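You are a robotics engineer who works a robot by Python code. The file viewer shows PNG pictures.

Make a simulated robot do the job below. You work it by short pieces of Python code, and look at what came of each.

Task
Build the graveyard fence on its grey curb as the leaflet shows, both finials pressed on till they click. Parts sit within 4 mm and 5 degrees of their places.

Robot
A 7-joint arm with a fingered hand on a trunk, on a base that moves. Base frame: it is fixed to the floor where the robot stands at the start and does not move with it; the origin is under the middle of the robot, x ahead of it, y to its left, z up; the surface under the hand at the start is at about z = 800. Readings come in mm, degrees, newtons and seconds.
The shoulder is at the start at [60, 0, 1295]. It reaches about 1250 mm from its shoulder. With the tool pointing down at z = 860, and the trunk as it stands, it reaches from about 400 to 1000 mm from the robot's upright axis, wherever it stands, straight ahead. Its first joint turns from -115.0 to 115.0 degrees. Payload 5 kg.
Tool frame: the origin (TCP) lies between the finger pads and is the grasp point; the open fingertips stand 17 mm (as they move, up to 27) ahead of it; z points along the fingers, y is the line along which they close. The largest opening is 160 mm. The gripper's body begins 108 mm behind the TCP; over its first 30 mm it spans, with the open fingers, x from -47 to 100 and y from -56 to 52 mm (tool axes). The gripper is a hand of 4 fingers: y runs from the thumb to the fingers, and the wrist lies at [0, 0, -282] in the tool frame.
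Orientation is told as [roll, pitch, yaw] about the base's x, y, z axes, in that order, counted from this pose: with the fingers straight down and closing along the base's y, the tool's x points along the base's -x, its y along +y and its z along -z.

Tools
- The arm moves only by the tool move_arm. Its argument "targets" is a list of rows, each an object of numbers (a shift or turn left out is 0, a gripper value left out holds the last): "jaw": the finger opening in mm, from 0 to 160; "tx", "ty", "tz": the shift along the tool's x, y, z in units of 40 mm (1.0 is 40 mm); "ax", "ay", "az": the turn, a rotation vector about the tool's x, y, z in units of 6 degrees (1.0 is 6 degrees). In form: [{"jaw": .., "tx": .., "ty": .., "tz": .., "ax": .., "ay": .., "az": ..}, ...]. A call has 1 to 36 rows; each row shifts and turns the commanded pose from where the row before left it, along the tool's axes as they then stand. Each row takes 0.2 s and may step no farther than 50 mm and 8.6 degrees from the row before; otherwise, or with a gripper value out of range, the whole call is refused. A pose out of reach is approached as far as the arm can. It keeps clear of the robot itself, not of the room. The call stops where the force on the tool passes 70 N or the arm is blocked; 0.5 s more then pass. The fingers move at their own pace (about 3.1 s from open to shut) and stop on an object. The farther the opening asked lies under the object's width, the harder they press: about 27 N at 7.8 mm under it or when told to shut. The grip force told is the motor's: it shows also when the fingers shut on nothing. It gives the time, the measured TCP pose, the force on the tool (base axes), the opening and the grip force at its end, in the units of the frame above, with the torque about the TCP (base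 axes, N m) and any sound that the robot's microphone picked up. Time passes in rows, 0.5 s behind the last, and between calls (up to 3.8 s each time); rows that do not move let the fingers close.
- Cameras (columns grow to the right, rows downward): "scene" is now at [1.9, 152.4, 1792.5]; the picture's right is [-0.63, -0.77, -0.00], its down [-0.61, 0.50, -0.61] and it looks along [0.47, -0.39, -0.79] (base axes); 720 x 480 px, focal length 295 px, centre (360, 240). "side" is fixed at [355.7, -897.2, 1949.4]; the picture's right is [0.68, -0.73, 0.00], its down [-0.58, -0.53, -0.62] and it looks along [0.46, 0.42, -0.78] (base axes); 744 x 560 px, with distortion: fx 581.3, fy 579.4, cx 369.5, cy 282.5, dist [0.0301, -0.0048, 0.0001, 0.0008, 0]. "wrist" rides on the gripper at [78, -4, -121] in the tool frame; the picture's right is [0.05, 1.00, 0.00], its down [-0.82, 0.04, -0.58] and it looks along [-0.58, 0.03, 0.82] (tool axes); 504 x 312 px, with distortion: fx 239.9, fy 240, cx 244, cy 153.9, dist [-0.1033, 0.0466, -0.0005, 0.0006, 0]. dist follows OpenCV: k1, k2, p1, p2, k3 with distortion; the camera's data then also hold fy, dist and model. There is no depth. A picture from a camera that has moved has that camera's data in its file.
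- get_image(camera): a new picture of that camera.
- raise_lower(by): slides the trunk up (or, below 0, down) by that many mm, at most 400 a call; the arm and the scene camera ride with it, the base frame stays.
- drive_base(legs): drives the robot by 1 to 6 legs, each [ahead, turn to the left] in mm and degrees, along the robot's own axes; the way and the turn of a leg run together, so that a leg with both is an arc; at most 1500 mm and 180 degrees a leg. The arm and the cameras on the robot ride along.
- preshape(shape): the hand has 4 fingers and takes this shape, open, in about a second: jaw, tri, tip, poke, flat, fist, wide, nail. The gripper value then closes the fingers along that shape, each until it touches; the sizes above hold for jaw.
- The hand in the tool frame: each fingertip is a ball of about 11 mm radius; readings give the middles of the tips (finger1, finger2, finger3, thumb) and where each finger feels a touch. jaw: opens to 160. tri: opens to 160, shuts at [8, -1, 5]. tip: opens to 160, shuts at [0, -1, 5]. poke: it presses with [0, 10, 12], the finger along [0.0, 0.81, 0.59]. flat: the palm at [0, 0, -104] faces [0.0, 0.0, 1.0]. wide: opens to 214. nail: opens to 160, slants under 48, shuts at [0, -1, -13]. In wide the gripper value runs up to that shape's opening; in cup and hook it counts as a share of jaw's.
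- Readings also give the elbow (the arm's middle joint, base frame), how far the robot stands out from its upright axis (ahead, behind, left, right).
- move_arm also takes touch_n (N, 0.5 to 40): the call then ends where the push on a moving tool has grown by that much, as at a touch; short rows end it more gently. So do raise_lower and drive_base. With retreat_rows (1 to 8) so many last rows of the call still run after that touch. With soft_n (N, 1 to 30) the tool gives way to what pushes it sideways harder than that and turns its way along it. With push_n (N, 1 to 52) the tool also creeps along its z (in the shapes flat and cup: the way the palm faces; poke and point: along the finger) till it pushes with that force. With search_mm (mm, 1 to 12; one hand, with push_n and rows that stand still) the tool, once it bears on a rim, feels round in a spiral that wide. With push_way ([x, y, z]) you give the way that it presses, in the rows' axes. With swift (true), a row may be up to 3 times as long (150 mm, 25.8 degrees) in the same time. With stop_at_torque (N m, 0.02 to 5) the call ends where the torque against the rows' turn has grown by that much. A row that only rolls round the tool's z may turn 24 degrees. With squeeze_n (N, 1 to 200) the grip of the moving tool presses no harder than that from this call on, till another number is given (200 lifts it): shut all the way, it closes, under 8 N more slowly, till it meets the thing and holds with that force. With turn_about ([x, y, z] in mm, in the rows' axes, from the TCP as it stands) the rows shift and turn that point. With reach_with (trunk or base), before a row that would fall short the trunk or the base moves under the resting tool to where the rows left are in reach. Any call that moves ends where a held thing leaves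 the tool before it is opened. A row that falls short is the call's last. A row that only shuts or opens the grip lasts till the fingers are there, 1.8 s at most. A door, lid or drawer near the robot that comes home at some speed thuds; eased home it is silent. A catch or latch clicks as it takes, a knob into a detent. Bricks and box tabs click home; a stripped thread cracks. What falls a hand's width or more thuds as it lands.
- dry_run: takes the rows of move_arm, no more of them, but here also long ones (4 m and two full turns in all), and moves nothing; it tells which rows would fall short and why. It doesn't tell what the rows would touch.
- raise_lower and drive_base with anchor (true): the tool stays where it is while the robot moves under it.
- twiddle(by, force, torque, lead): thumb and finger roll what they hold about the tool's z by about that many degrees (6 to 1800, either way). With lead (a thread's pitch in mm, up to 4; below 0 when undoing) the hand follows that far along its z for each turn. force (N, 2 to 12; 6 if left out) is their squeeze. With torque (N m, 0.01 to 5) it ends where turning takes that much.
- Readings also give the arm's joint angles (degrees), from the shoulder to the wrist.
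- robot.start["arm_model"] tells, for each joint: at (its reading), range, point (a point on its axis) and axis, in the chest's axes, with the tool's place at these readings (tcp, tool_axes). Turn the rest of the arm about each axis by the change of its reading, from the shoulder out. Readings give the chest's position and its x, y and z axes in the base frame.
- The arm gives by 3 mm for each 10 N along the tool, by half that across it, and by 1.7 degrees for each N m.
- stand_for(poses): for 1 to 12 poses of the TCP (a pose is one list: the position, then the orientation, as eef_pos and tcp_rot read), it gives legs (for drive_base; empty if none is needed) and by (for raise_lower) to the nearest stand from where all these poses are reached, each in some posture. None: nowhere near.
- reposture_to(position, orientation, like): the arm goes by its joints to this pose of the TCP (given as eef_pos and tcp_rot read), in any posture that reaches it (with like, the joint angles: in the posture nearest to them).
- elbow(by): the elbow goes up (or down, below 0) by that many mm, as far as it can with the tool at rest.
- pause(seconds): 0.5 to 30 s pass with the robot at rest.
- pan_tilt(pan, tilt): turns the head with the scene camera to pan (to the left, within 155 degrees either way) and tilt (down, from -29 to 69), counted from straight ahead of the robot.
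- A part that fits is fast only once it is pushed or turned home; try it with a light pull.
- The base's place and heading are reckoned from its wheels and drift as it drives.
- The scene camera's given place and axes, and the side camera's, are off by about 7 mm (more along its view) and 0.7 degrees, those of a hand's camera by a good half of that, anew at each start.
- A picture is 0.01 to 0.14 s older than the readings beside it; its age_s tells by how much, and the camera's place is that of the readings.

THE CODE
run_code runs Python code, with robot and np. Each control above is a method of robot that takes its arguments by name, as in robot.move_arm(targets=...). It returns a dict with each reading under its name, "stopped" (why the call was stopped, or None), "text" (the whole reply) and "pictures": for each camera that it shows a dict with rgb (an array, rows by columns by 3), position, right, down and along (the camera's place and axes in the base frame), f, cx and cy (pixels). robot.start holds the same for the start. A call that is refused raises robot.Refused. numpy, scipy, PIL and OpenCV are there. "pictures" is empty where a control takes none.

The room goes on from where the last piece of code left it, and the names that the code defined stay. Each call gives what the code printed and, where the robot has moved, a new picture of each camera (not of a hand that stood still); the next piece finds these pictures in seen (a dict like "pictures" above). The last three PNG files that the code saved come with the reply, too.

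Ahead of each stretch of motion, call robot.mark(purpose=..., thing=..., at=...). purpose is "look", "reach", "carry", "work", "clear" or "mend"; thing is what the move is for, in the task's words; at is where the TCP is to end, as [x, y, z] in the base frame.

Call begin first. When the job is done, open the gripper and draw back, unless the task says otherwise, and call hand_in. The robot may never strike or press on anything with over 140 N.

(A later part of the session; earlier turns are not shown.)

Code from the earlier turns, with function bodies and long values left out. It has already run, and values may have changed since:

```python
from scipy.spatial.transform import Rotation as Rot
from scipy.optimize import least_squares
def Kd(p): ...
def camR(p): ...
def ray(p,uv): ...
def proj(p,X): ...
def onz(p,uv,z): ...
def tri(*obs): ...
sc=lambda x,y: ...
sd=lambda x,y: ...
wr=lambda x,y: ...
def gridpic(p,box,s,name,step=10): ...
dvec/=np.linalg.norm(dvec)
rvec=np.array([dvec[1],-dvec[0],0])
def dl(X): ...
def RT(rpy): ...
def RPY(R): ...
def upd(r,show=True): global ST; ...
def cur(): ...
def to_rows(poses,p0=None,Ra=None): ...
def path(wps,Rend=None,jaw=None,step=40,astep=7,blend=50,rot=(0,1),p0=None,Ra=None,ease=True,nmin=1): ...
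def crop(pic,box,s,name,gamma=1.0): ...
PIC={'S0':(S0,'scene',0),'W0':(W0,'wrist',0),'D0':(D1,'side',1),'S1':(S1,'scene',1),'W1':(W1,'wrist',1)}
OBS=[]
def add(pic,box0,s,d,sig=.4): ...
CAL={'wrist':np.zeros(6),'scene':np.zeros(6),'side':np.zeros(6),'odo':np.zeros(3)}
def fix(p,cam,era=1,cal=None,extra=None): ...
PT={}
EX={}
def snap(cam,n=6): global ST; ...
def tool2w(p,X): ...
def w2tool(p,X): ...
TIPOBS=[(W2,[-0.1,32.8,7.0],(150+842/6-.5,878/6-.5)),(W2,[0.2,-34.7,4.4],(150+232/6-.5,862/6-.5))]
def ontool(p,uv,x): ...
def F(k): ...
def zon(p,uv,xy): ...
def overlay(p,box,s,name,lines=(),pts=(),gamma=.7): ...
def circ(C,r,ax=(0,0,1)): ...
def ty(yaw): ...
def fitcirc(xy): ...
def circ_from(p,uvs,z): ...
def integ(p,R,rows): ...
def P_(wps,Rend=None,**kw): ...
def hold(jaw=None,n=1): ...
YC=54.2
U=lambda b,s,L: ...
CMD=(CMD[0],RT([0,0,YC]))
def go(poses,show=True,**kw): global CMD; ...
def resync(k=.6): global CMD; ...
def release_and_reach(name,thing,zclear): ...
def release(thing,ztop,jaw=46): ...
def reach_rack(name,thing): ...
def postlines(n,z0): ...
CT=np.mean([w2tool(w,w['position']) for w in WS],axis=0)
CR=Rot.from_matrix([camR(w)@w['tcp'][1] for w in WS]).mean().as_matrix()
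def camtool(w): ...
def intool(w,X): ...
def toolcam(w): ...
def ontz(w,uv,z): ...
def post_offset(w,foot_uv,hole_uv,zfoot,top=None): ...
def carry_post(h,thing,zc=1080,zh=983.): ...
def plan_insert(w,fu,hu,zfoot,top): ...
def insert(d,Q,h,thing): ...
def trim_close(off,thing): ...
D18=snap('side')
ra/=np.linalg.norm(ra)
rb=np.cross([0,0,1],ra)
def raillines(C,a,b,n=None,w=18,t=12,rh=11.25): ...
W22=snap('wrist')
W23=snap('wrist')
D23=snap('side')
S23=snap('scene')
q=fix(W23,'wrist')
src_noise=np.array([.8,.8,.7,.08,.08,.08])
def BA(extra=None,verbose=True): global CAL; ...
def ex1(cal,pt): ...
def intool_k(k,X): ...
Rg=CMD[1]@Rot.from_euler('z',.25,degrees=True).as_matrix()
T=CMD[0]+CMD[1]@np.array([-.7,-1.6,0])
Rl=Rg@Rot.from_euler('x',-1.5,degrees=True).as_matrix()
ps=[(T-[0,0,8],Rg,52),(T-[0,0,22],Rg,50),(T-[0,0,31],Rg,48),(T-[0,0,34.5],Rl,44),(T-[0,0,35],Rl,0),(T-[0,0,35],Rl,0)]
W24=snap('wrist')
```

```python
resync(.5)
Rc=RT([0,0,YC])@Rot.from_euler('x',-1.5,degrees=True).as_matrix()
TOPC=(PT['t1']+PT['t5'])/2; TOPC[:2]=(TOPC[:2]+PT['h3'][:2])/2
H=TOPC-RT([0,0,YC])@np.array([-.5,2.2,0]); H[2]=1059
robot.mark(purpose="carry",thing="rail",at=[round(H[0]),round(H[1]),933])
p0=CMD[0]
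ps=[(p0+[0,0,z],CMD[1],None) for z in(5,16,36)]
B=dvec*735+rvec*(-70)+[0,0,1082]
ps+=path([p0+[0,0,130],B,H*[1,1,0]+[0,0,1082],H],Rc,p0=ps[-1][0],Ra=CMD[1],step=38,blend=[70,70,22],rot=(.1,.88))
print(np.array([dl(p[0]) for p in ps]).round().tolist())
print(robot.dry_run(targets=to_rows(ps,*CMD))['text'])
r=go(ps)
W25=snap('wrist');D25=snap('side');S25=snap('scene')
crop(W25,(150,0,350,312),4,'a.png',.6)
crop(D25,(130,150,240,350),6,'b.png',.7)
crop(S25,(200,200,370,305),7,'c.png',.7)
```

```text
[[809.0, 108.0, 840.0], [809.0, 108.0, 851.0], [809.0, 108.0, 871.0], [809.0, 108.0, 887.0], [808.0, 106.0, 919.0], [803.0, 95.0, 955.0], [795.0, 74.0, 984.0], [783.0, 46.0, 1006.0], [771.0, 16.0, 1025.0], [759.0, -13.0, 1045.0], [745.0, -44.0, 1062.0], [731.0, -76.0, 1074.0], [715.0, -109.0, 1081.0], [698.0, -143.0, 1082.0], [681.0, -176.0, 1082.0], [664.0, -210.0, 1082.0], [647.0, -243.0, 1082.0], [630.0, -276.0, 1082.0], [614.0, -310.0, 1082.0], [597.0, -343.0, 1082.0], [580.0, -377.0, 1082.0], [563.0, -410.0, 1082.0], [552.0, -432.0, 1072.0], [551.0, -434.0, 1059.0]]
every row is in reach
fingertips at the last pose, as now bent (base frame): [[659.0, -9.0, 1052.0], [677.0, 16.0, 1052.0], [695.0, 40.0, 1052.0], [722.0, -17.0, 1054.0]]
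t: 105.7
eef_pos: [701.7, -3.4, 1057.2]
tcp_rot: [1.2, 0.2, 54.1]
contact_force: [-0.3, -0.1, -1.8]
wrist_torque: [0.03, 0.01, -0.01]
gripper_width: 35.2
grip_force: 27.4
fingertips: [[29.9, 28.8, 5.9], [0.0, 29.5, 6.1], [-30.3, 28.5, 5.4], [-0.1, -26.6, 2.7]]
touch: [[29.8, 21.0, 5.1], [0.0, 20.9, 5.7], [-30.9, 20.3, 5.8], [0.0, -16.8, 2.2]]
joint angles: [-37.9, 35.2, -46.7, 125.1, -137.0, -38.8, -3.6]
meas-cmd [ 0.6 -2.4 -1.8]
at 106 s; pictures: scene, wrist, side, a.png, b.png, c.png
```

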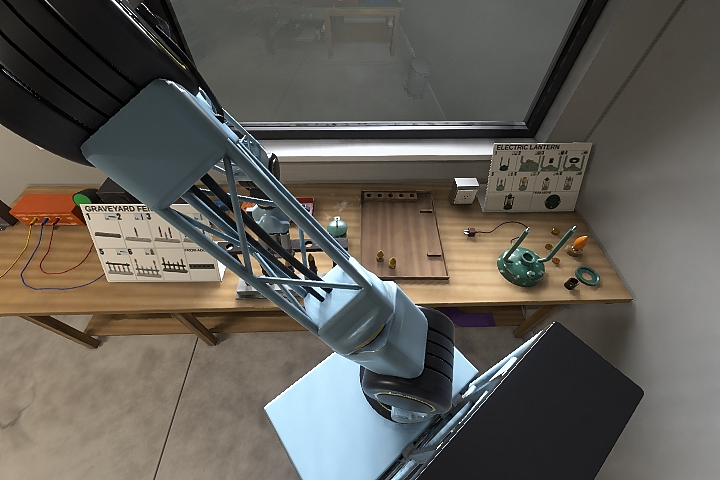

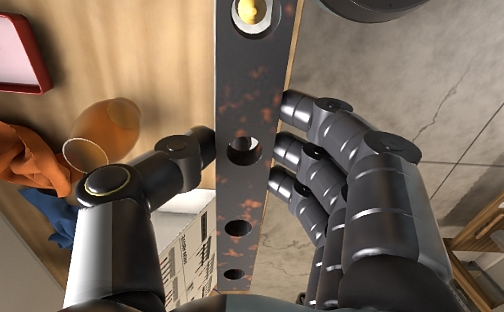

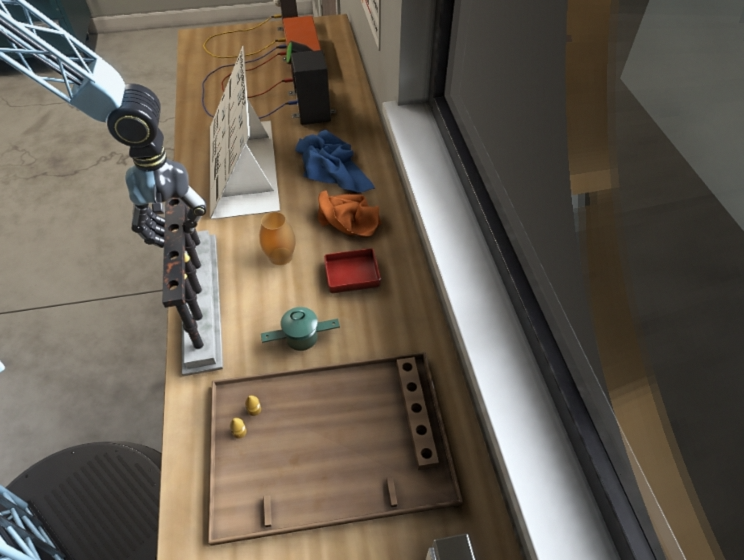

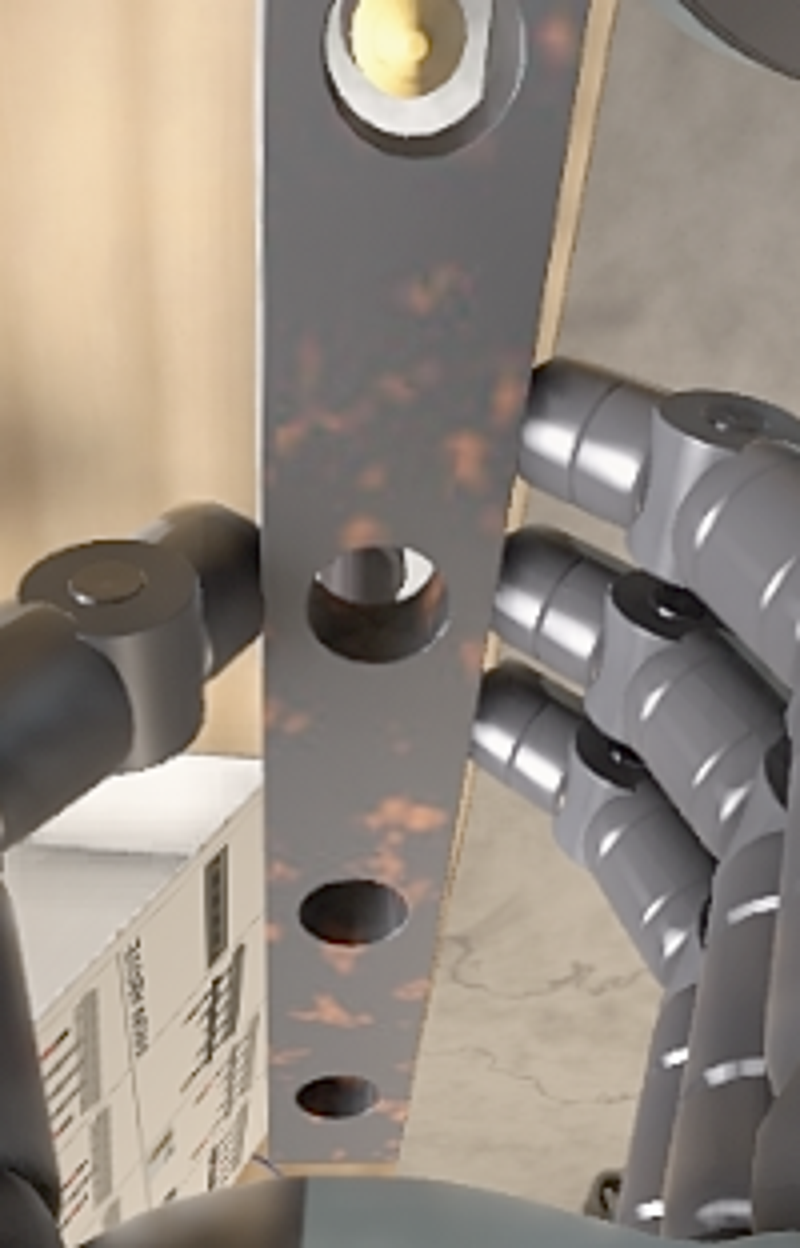

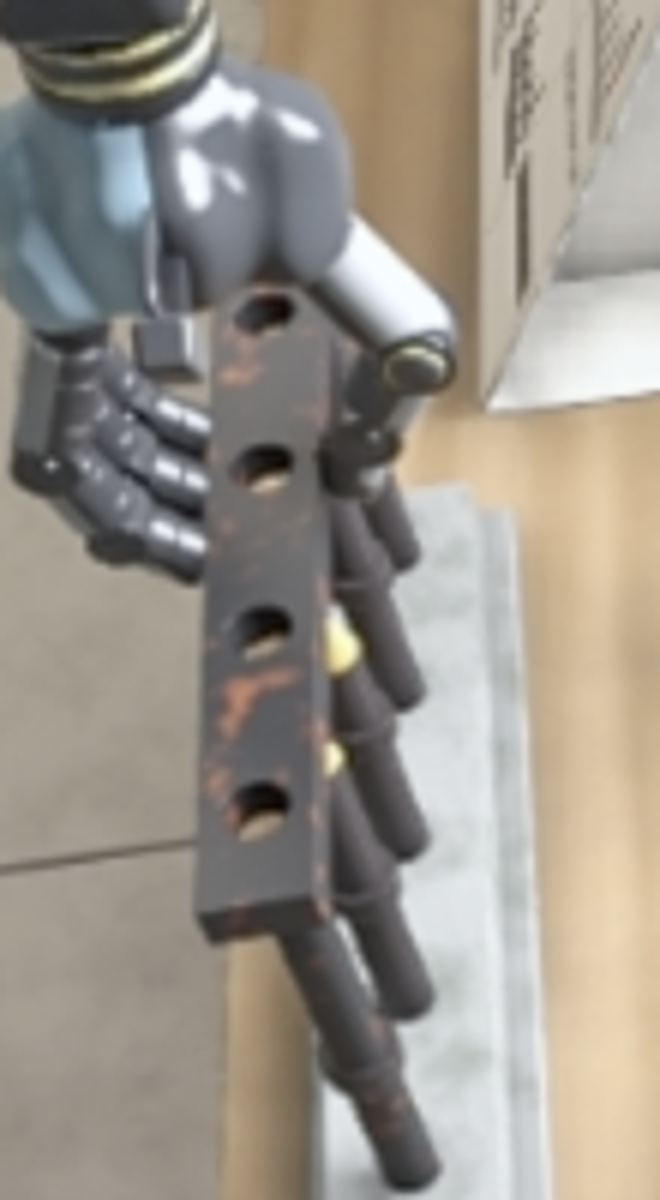

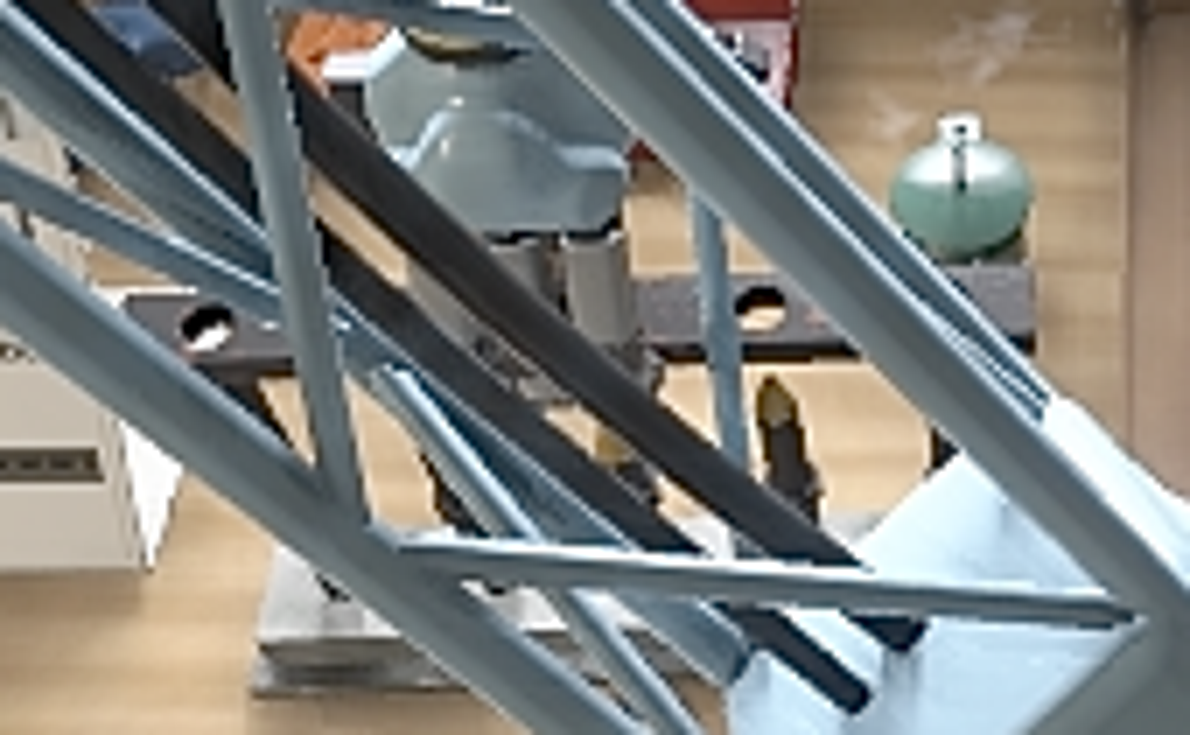

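```python
PIC['W25']=(W25,'wrist',1);PIC['S25']=(S25,'scene',1)
q=fix(W25,'wrist')
for n,L in {'q4':[(321,42),(527,45),(420,158),(348,122),(497,122),(326,5),(522,5)],'q3':[(307,604),(449,604),(378,546),(378,663)],'q2':[(299,912),(410,912),(354,879),(354,947)],'q1':[(295,1097),(379,1097),(337,1076),(337,1119)]}.items():
    C,rad,e=circ_from(q,U((150,0),4,L),1058.5);print(n,C,rad,e); OBS.append(('W25',n,proj(q,C)[0],.3))
add('W25',(150,0),4,{'t4':(411,47)})
add('D0',(130,150),6,{'q2':(261,313),'q3':(261,467),'q4':(260,631),'q5':(259,811),'qa':(197,912),'qb':(313,901)},.3)
add('S25',(200,200),7,{'q1':(208,328),'q4':(760,307),'qb':(1034,264),'qa':(1034,337),'t4':(769,380),'curbc4':(260,643)},.5)
add('S1',(225,255),9,{'curbc4':(107,333)},.5);add('S23',(220,230),9,{'curbc4':(152,558),'curbc':(1158,381),'curbc2':(1163,519)},.5)
add('W22',(200,40),4.6,{'curbc4':(212,836)},.5)
PT['q5']=PT['t5']+[0,0,26]
OBS.append(('S25','q5',proj(fix(S25,'scene'),PT['q5'])[0],1000.))
def ex2(cal,pt):
    Hq=np.array([pt['q%d'%i] for i in range(1,6)])
    a=Hq[4]-Hq[0]
    mid=(pt['qa']+pt['qb'])/2
    return ex1(cal,pt)+[np.diff(Hq,2,axis=0).ravel()/.1,[(np.linalg.norm(a)-320)/.2],(mid-(Hq[4]+a/8))/.5,[(np.linalg.norm(pt['qa']-pt['qb'])-36)/.5]]
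BA(ex2)
Rf=RT([0,0,YC])
for i in range(1,6): print(i,PT['q%d'%i],'top-hole',Rf.T@(PT['t%d'%i]-PT['q%d'%i]),'foot-hole',Rf.T@(PT['h%d'%i]-PT['q%d'%i]))
print(PT['qa'],PT['qb'])
```

```text
q4 [ 652.3  -67.4 1058.5] 12.283477373965487 [-0.1 -0.   0.1 -0.1  0.   0.1 -0. ]
q3 [ 700.    -2.3 1058.5] 11.586827306051976 [ 0.  0. -0. -0.]
q2 [ 746.7   62.  1058.5] 11.696717300665036 [ 0.1  0.1 -0.1 -0.1]
q1 [ 793.4  124.7 1058.5] 11.232824071935973 [-0.1 -0.1  0.1  0.1]
{'wrist': [1.46, -3.35, -13.49, 0.16, -0.15, 0.72], 'scene': [-0.67, 2.27, 4.08, 0.09, -0.05, 0.87], 'side': [-2.19, -0.06, -7.34, -0.03, 0.19, -0.33], 'odo': [-1.31, 0.6, -0.03]}
S0 rms 0.17 [ 0.2  0.  -0. ] {}
W0 rms 0.19 [0.2 0.1 0. ] {}
D0 rms 0.29 [-0.1 -0.  -0. ] {'curbc3': [0.0, -0.9], 'rc4': [-0.5, -1.5]}
S1 rms 0.11 [0.1 0.  0. ] {}
W1 rms 0.21 [-0.   0.2  0.1] {}
W2 rms 0.15 [0.3 0.6 0.4] {}
W3 rms 0.04 [-0.5 -0.1  0. ] {}
W5 rms 0.18 [-0.4 -0.3 -0.2] {}
W6 rms 0.61 [ 0.9 -0.4 -0.5] {'h4': [0.2, -1.2]}
W8 rms 0.12 [-0.1 -0.3 -0.2] {}
W10 rms 0.15 [-0.8  0.2  0. ] {}
W16 rms 0.10 [0.4 0.  0.1] {}
W19 rms 0.13 [-0.6 -0.1 -0.1] {}
W9 rms 0.13 [ 0.5  0.  -0.1] {}
W23 rms 0.28 [-0.  -0.6 -0.2] {}
S23 rms 0.25 [-0.2  0.1  0.1] {}
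W22 rms 0.17 [-0.5  0.2  0.2] {}
W25 rms 0.18 [ 0.1 -0.1  0.2] {}
S25 rms 0.48 [-0.  -0.1 -0. ] {'q5': [1.2, -0.5]}
1 [ 793.7  126.5 1058. ] top-hole [-3.1  2.6 24.2] foot-hole [ -2.    2.4 219. ]
2 [ 746.6   61.9 1058.7] top-hole [-2.2  2.4 46.6] foot-hole [ -2.    1.9 219.6]
3 [ 699.5   -2.8 1059.3] top-hole [-1.9  2.1 77. ] foot-hole [ -2.    1.6 220.3]
4 [ 652.4  -67.5 1059.9] top-hole [-2.9  1.2 47.6] foot-hole [ -2.    1.2 220.8]
5 [ 605.4 -132.2 1060.4] top-hole [-3.   1.1 26.4] foot-hole [ -2.    0.9 221.4]
[ 568.  -152.9 1060.6] [ 595.6 -176.3 1060.8]
at 106 s; pictures: none, as the robot has not moved
```

```python
resync(.5)
robot.mark(purpose="carry",thing="rail",at=[700,0,933])
d=Rf@np.array([-2.5,1.6,0]); p0=CMD[0]+d
R=Rot.from_euler('z',.25,degrees=True).as_matrix()@CMD[1]
ps=[(CMD[0]+.7*d-[0,0,1.5],R,None)]+[(p0-[0,0,z],R,None) for z in [3.5,6,8.5,11,13.5,16,19,23,27]]
r=go(ps,touch_n=3)
W26=snap('wrist');D26=snap('side');S26=snap('scene')
crop(W26,(150,0,350,312),4,'a.png',.6)
crop(D26,(130,150,240,350),6,'b.png',.7)
crop(S26,(200,200,370,305),7,'c.png',.7)
```

```text
t: 108.0
eef_pos: [703.0, 1.7, 1031.0]
tcp_rot: [1.4, 0.2, 54.1]
contact_force: [0.4, 0.1, -1.1]
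wrist_torque: [0.02, 0.0, 0.02]
gripper_width: 34.8
grip_force: 26.7
fingertips: [[29.9, 28.8, 5.9], [-0.5, 27.9, 6.2], [-30.3, 28.5, 5.4], [-0.1, -26.6, 2.7]]
touch: [[30.4, 20.2, 5.3], [-0.4, 19.4, 6.1], [-30.5, 20.0, 6.3], [-0.3, -18.1, 3.9]]
joint angles: [-36.2, 37.3, -43.8, 125.3, -133.8, -36.6, -5.8]
meas-cmd [ 1.4  0.9 -0.1]
at 108 s; pictures: scene, wrist, side, a.png, b.png, c.png
```

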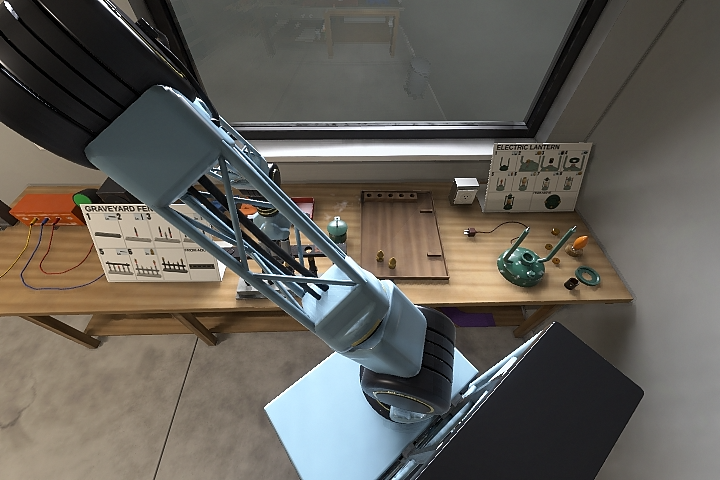

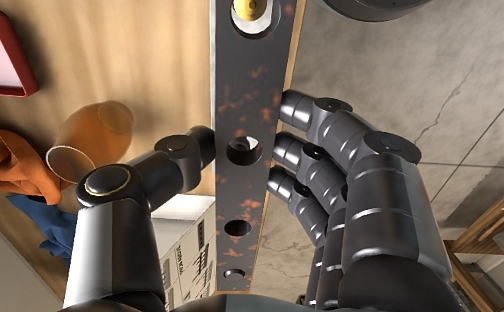

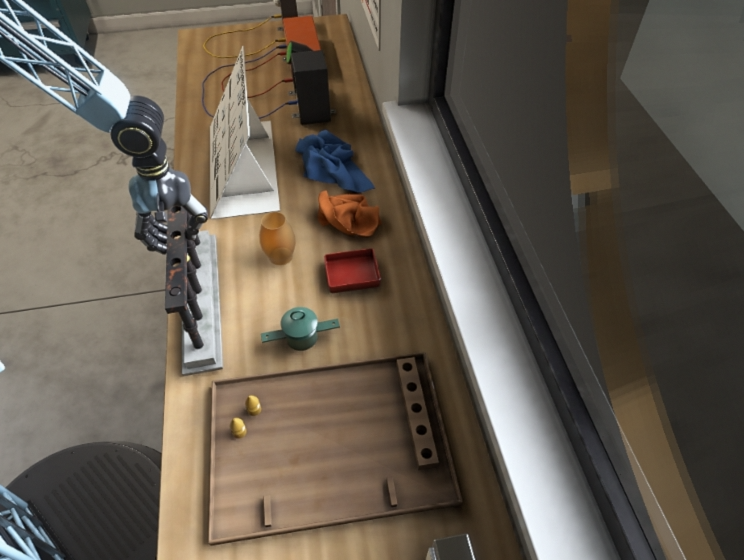

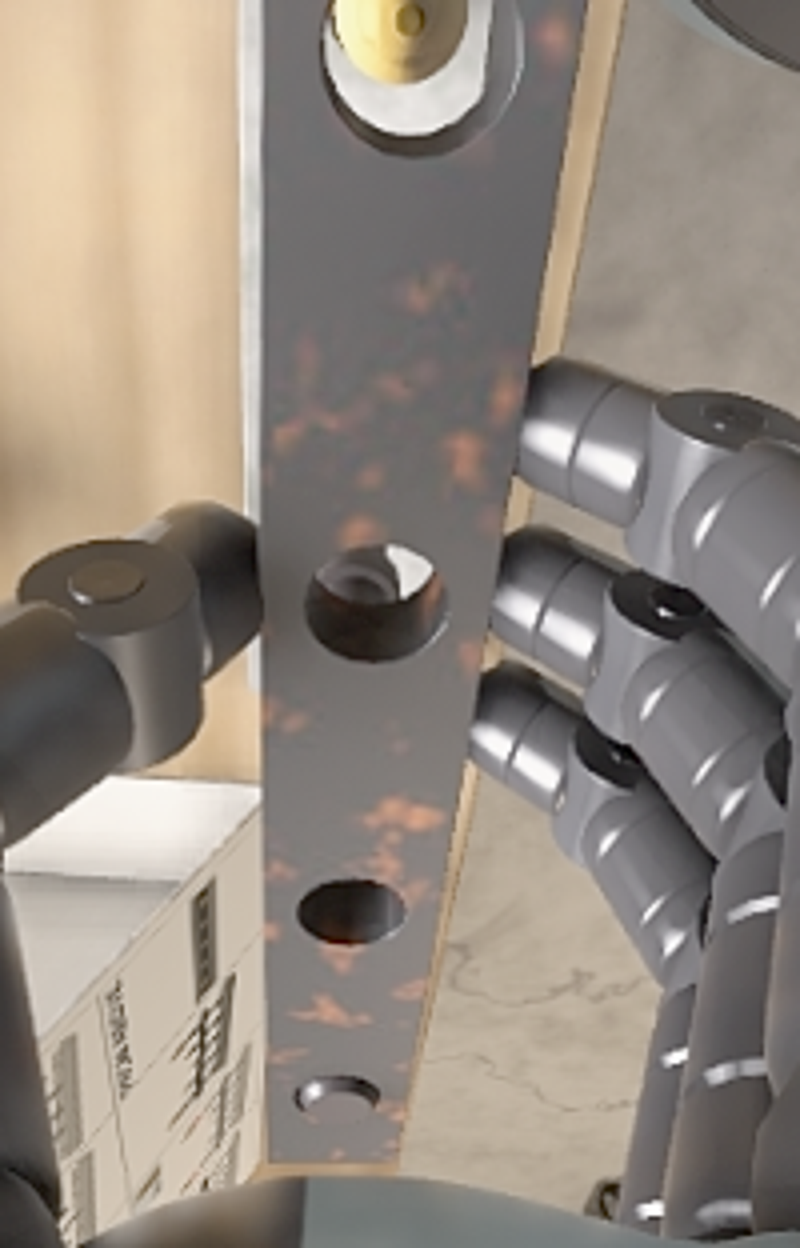

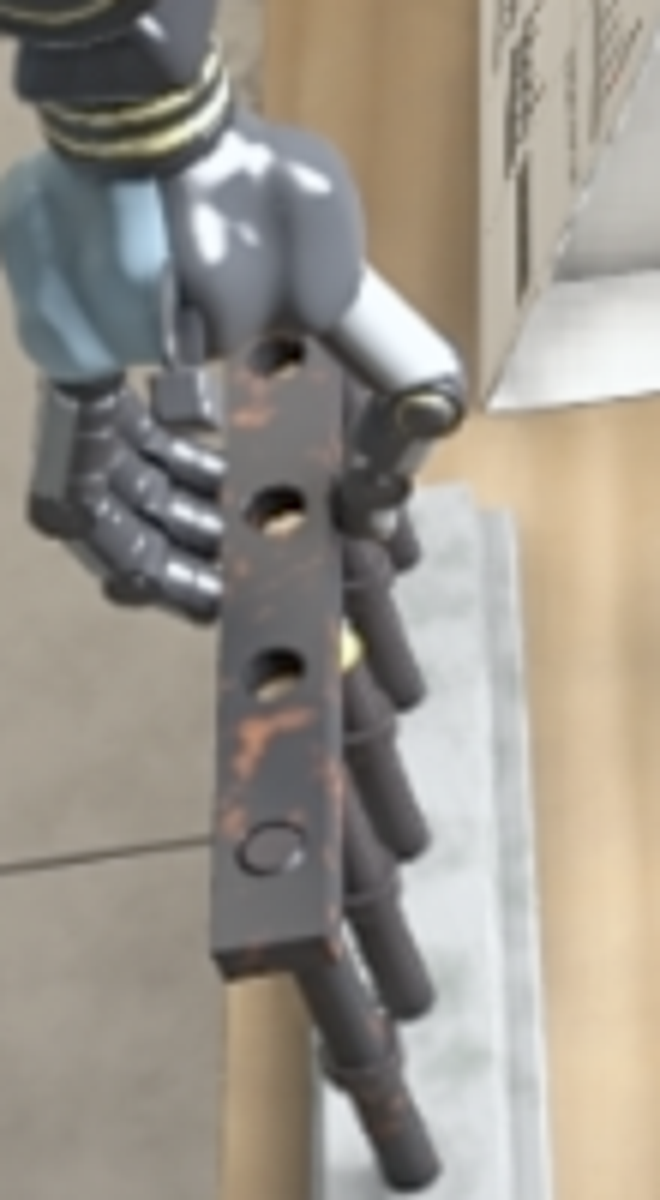

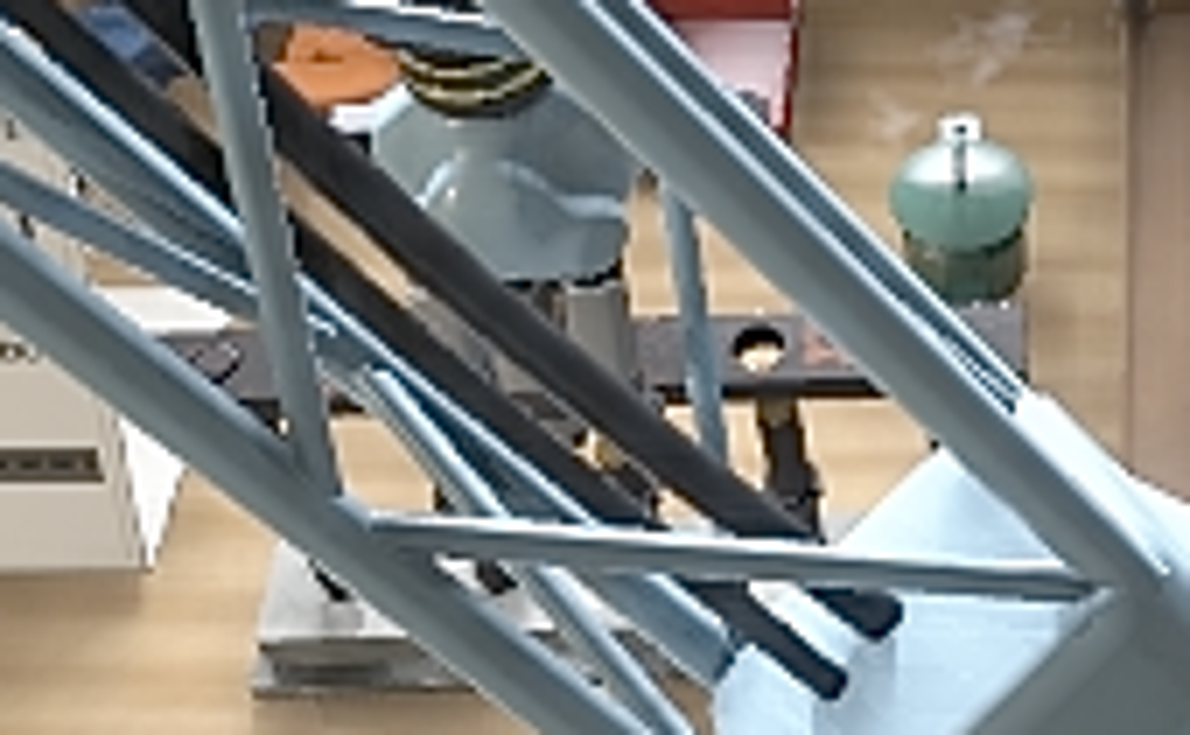

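```python
robot.mark(purpose="carry",thing="rail",at=[701,0,932])
p0=CMD[0]+Rf@np.array([.9,0,0])
ps=[(p0-[0,0,z],CMD[1],None) for z in list(range(5,95,5))+[94,97,100,103,106,109]]
r=go(ps,touch_n=7)
W27=snap('wrist');D27=snap('side');S27=snap('scene')
crop(W27,(150,0,350,312),4,'a.png',.6)
crop(D27,(130,170,240,370),6,'b.png',.7)
crop(S27,(200,200,370,305),7,'c.png',.7)
```

```text
t: 112.7
eef_pos: [700.5, 1.9, 936.5]
tcp_rot: [1.3, 0.1, 54.1]
contact_force: [-0.2, 0.3, 0.7]
wrist_torque: [0.04, 0.04, 0.04]
gripper_width: 34.7
grip_force: 26.9
fingertips: [[30.0, 27.9, 5.8], [-0.5, 27.9, 6.2], [-30.3, 28.5, 5.4], [-0.1, -26.6, 2.7]]
touch: [[29.5, 20.2, 6.7], [0.4, 20.9, 6.1], [-29.9, 19.6, 5.6], [0.2, -18.4, 4.0]]
joint angles: [-27.7, 45.4, -33.0, 124.8, -122.1, -28.3, -15.9]
stopped in row 21: the force on the tool changed by as much as was asked; the commanded pose now lies on the row's line, as far along as the tool got
meas-cmd [-0.6  1.8 -0. ]
at 113 s; pictures: scene, wrist, side, a.png, b.png, c.png
```

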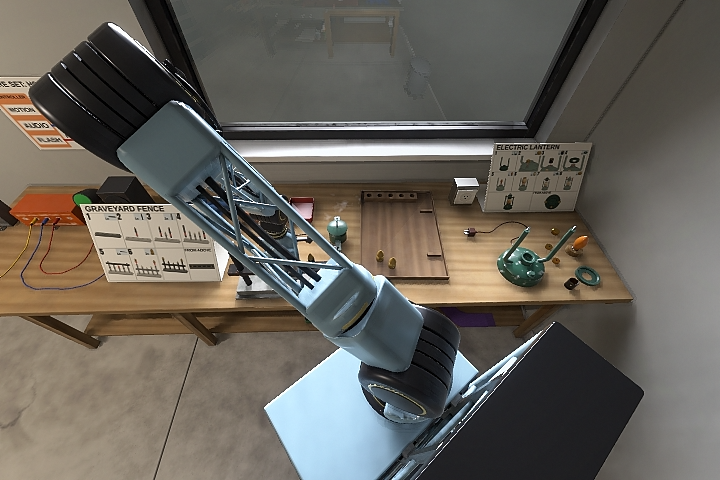

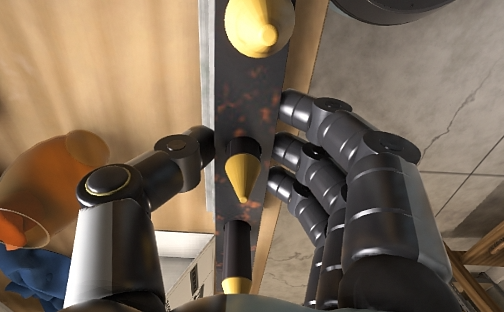

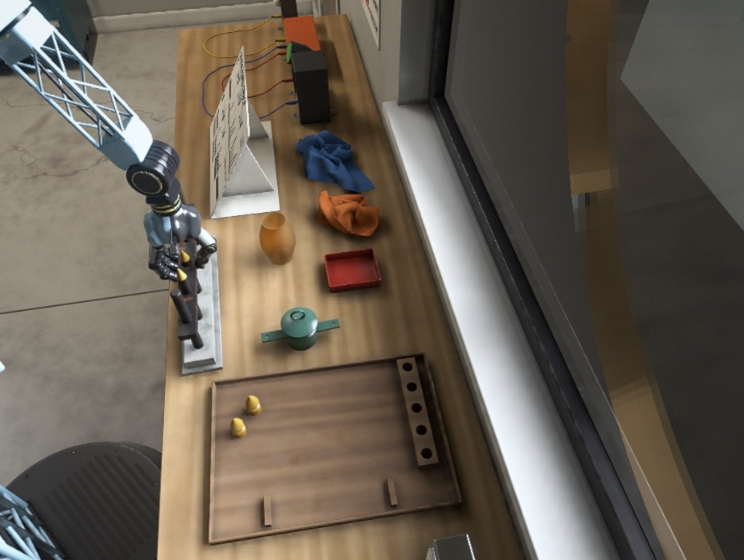

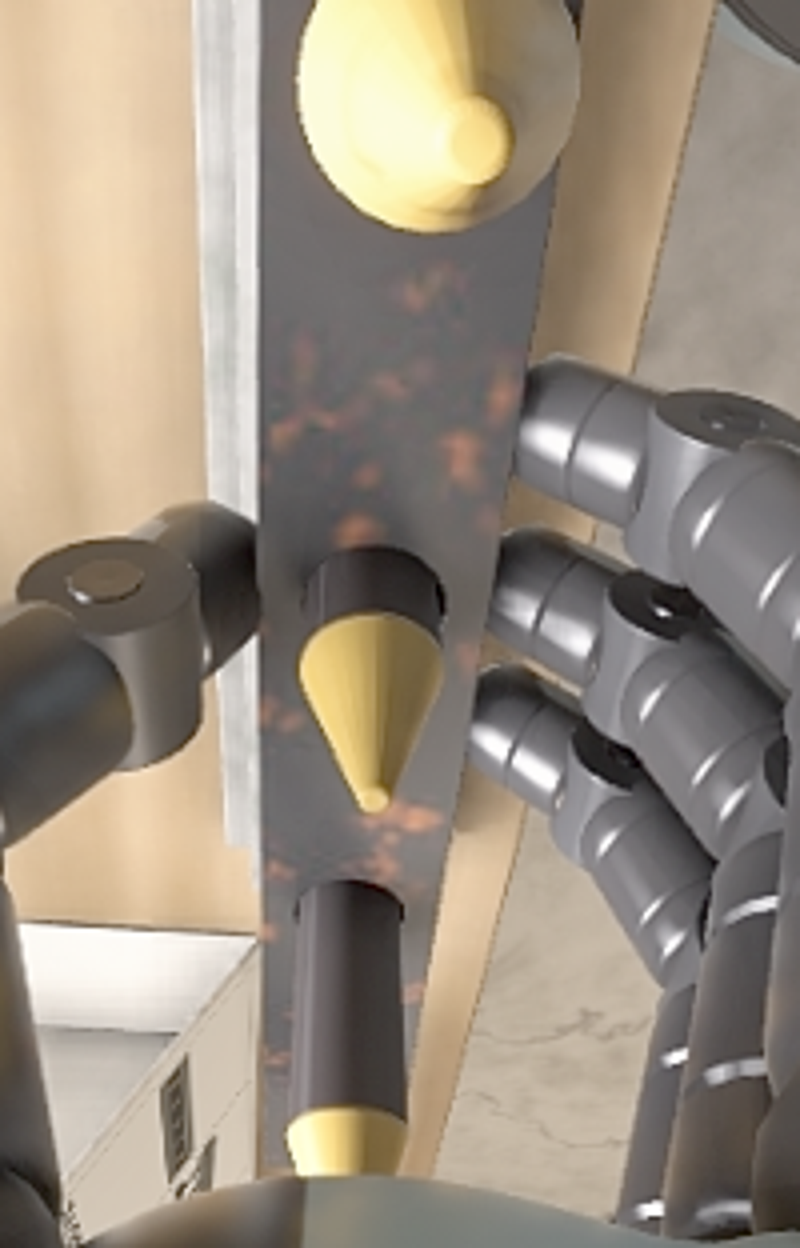

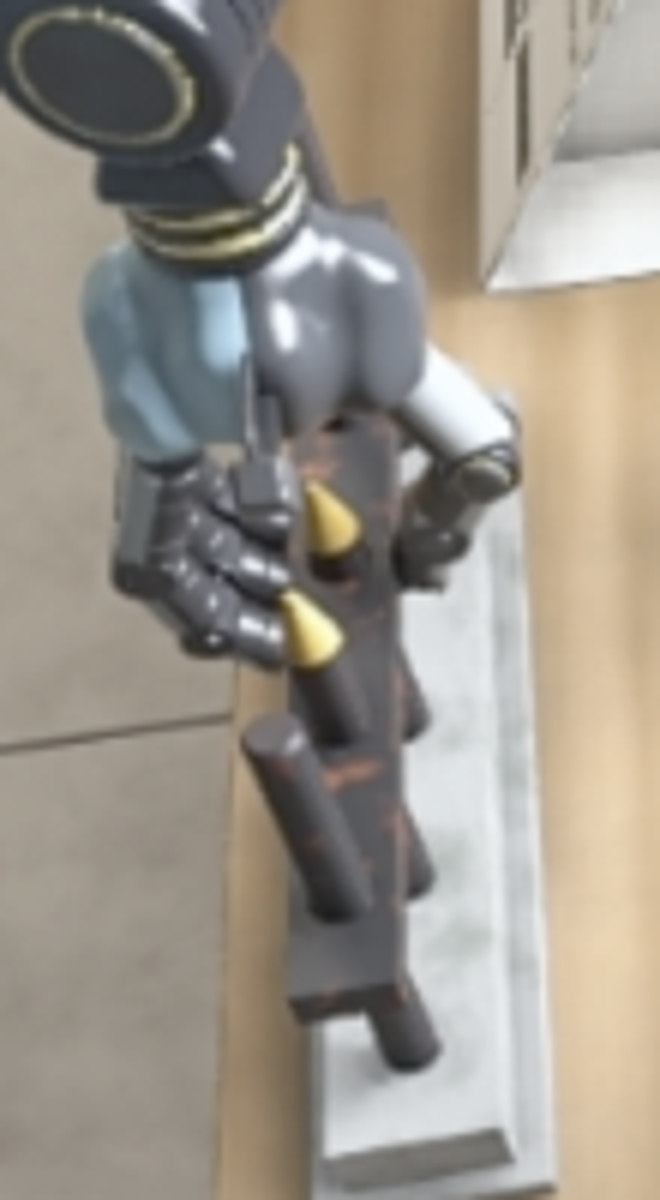

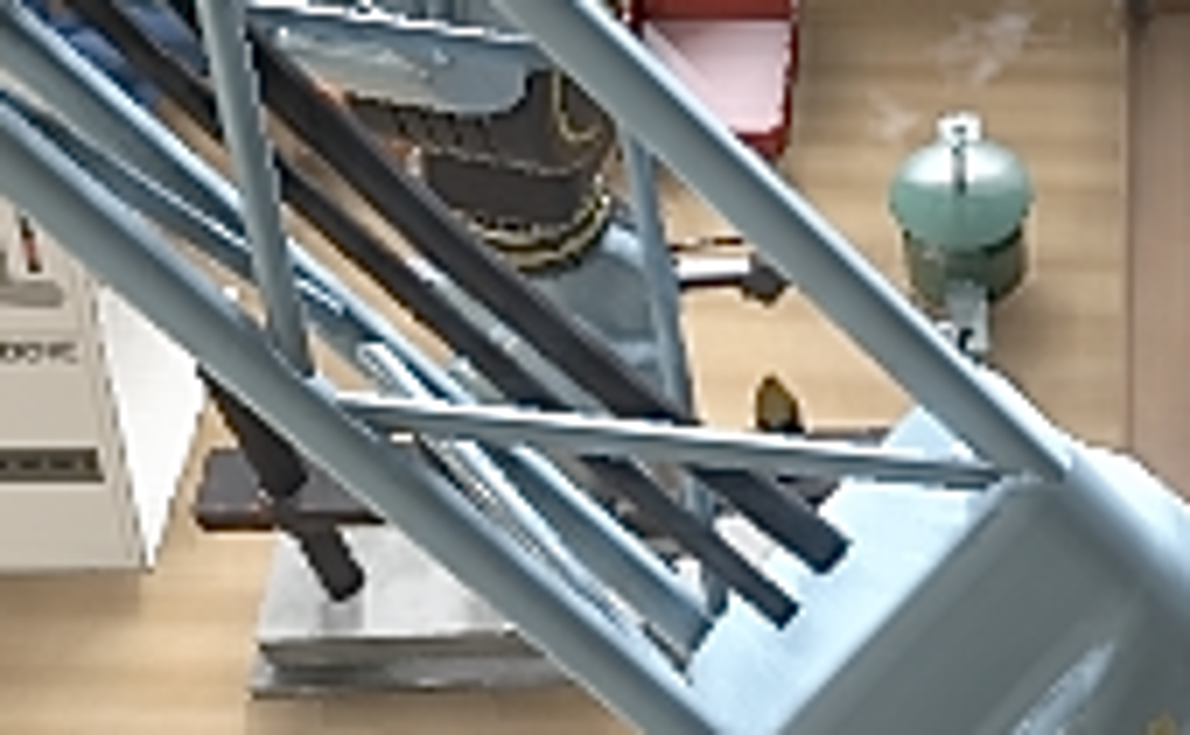

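```python
def axis_pts(n): return [([*PT[n][:2],z],'red',str(z)) for z in range(805,870,5)]
overlay(F('W2'),(425,30,504,105),14,'a.png',pts=axis_pts('f1')+axis_pts('f2'),gamma=.9)
overlay(fix(D27,'side'),(220,385,270,445),18,'b.png',pts=axis_pts('f1')+axis_pts('f2'),gamma=.9)
overlay(fix(S27,'scene'),(368,243,404,275),28,'c.png',pts=axis_pts('f1')+axis_pts('f2'),gamma=.9)
```

```text
at 113 s; pictures: a.png, b.png, c.png
```

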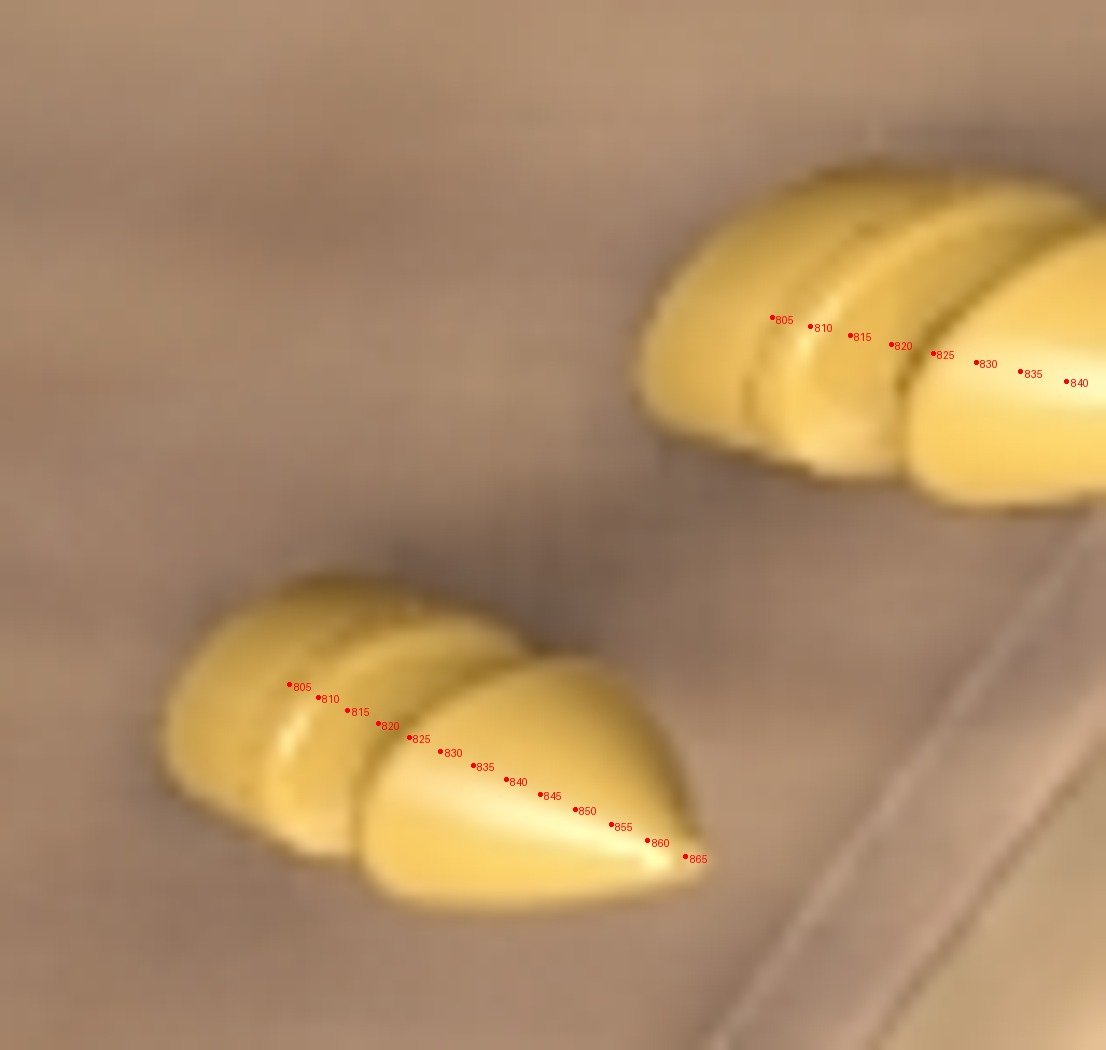

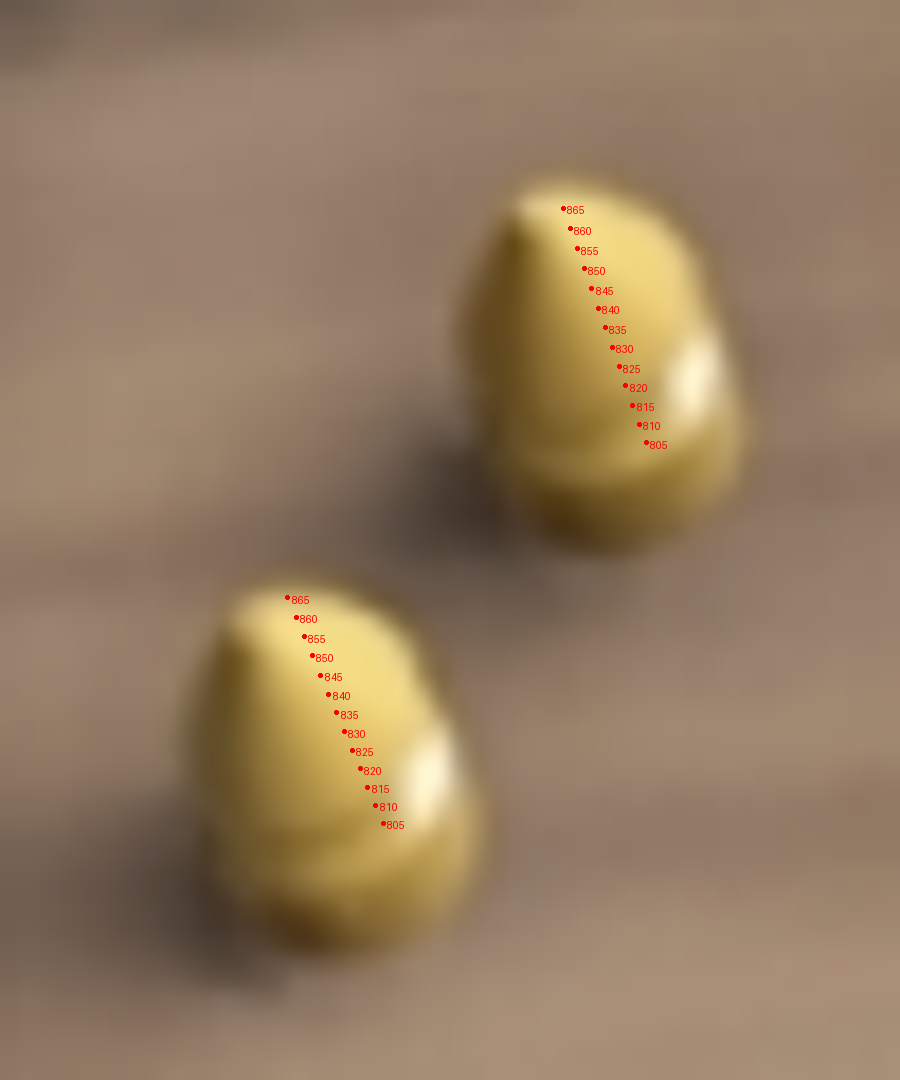

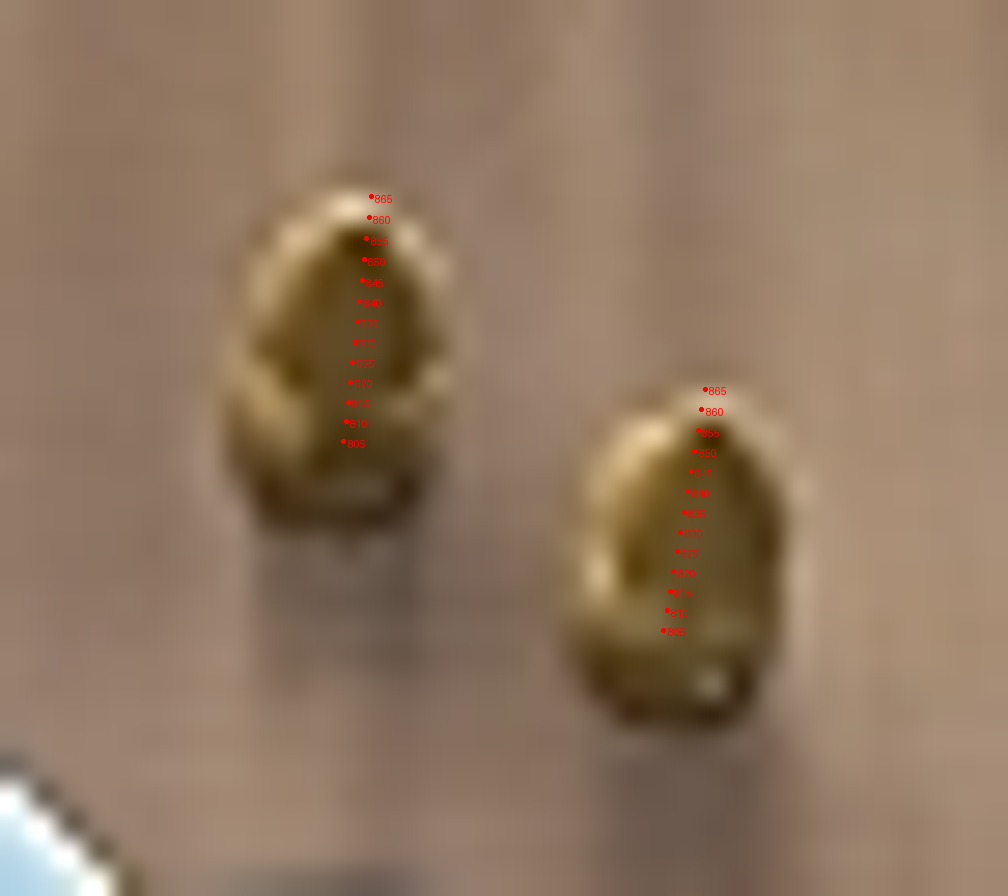

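```python
r=release('rail',1066,jaw=58); print(r['stopped'],r['eef_pos'])
W28=snap('wrist');D28=snap('side')
resync()
G=np.array([*PT['f1'][:2],880.])
robot.mark(purpose="reach",thing="finial",at=[595,-331,836])
r=upd(robot.preshape(shape="tip"),False)
p0=CMD[0]
A=dvec*625+rvec*(-290)+[0,0,1085]
ps=P_([A,G+[0,0,150],G],RT([0,0,YC]),jaw=52,step=42,blend=[60,80])
print(np.array([dl(p[0]) for p in ps]).round().tolist())
r=go(ps)
W29=snap('wrist');D29=snap('side');S29=snap('scene')
overlay(fix(W29,'wrist'),(190,30,330,180),8,'a.png',pts=axis_pts('f1'),gamma=.9)
crop(D29,(140,170,260,380),6,'b.png',.7)
crop(S29,(210,230,370,305),8,'c.png',.7)
```

```text
None [699.8, -0.4, 1064.0]
[[558.0, -418.0, 1067.0], [573.0, -389.0, 1071.0], [591.0, -355.0, 1076.0], [609.0, -320.0, 1080.0], [624.0, -284.0, 1078.0], [636.0, -247.0, 1072.0], [646.0, -211.0, 1061.0], [655.0, -175.0, 1050.0], [664.0, -142.0, 1031.0], [670.0, -119.0, 1000.0], [672.0, -110.0, 962.0], [672.0, -109.0, 923.0], [672.0, -109.0, 894.0], [672.0, -109.0, 880.0]]
t: 120.2
eef_pos: [593.8, -330.0, 882.9]
tcp_rot: [0.0, 0.2, 53.9]
contact_force: [0.0, -0.4, -0.2]
wrist_torque: [0.0, -0.04, -0.02]
gripper_width: 52.4
grip_force: 0.0
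fingertips: [[29.1, 123.6, -13.9], [0.2, 36.2, 6.2], [-30.4, 124.0, -15.0], [-0.1, -38.6, 3.2]]
joint angles: [17.0, 50.1, -25.6, 122.5, -116.9, -21.7, -59.4]
meas-cmd [-1.6  0.8  2.9]
at 120 s; pictures: scene, wrist, side, a.png, b.png, c.png
```

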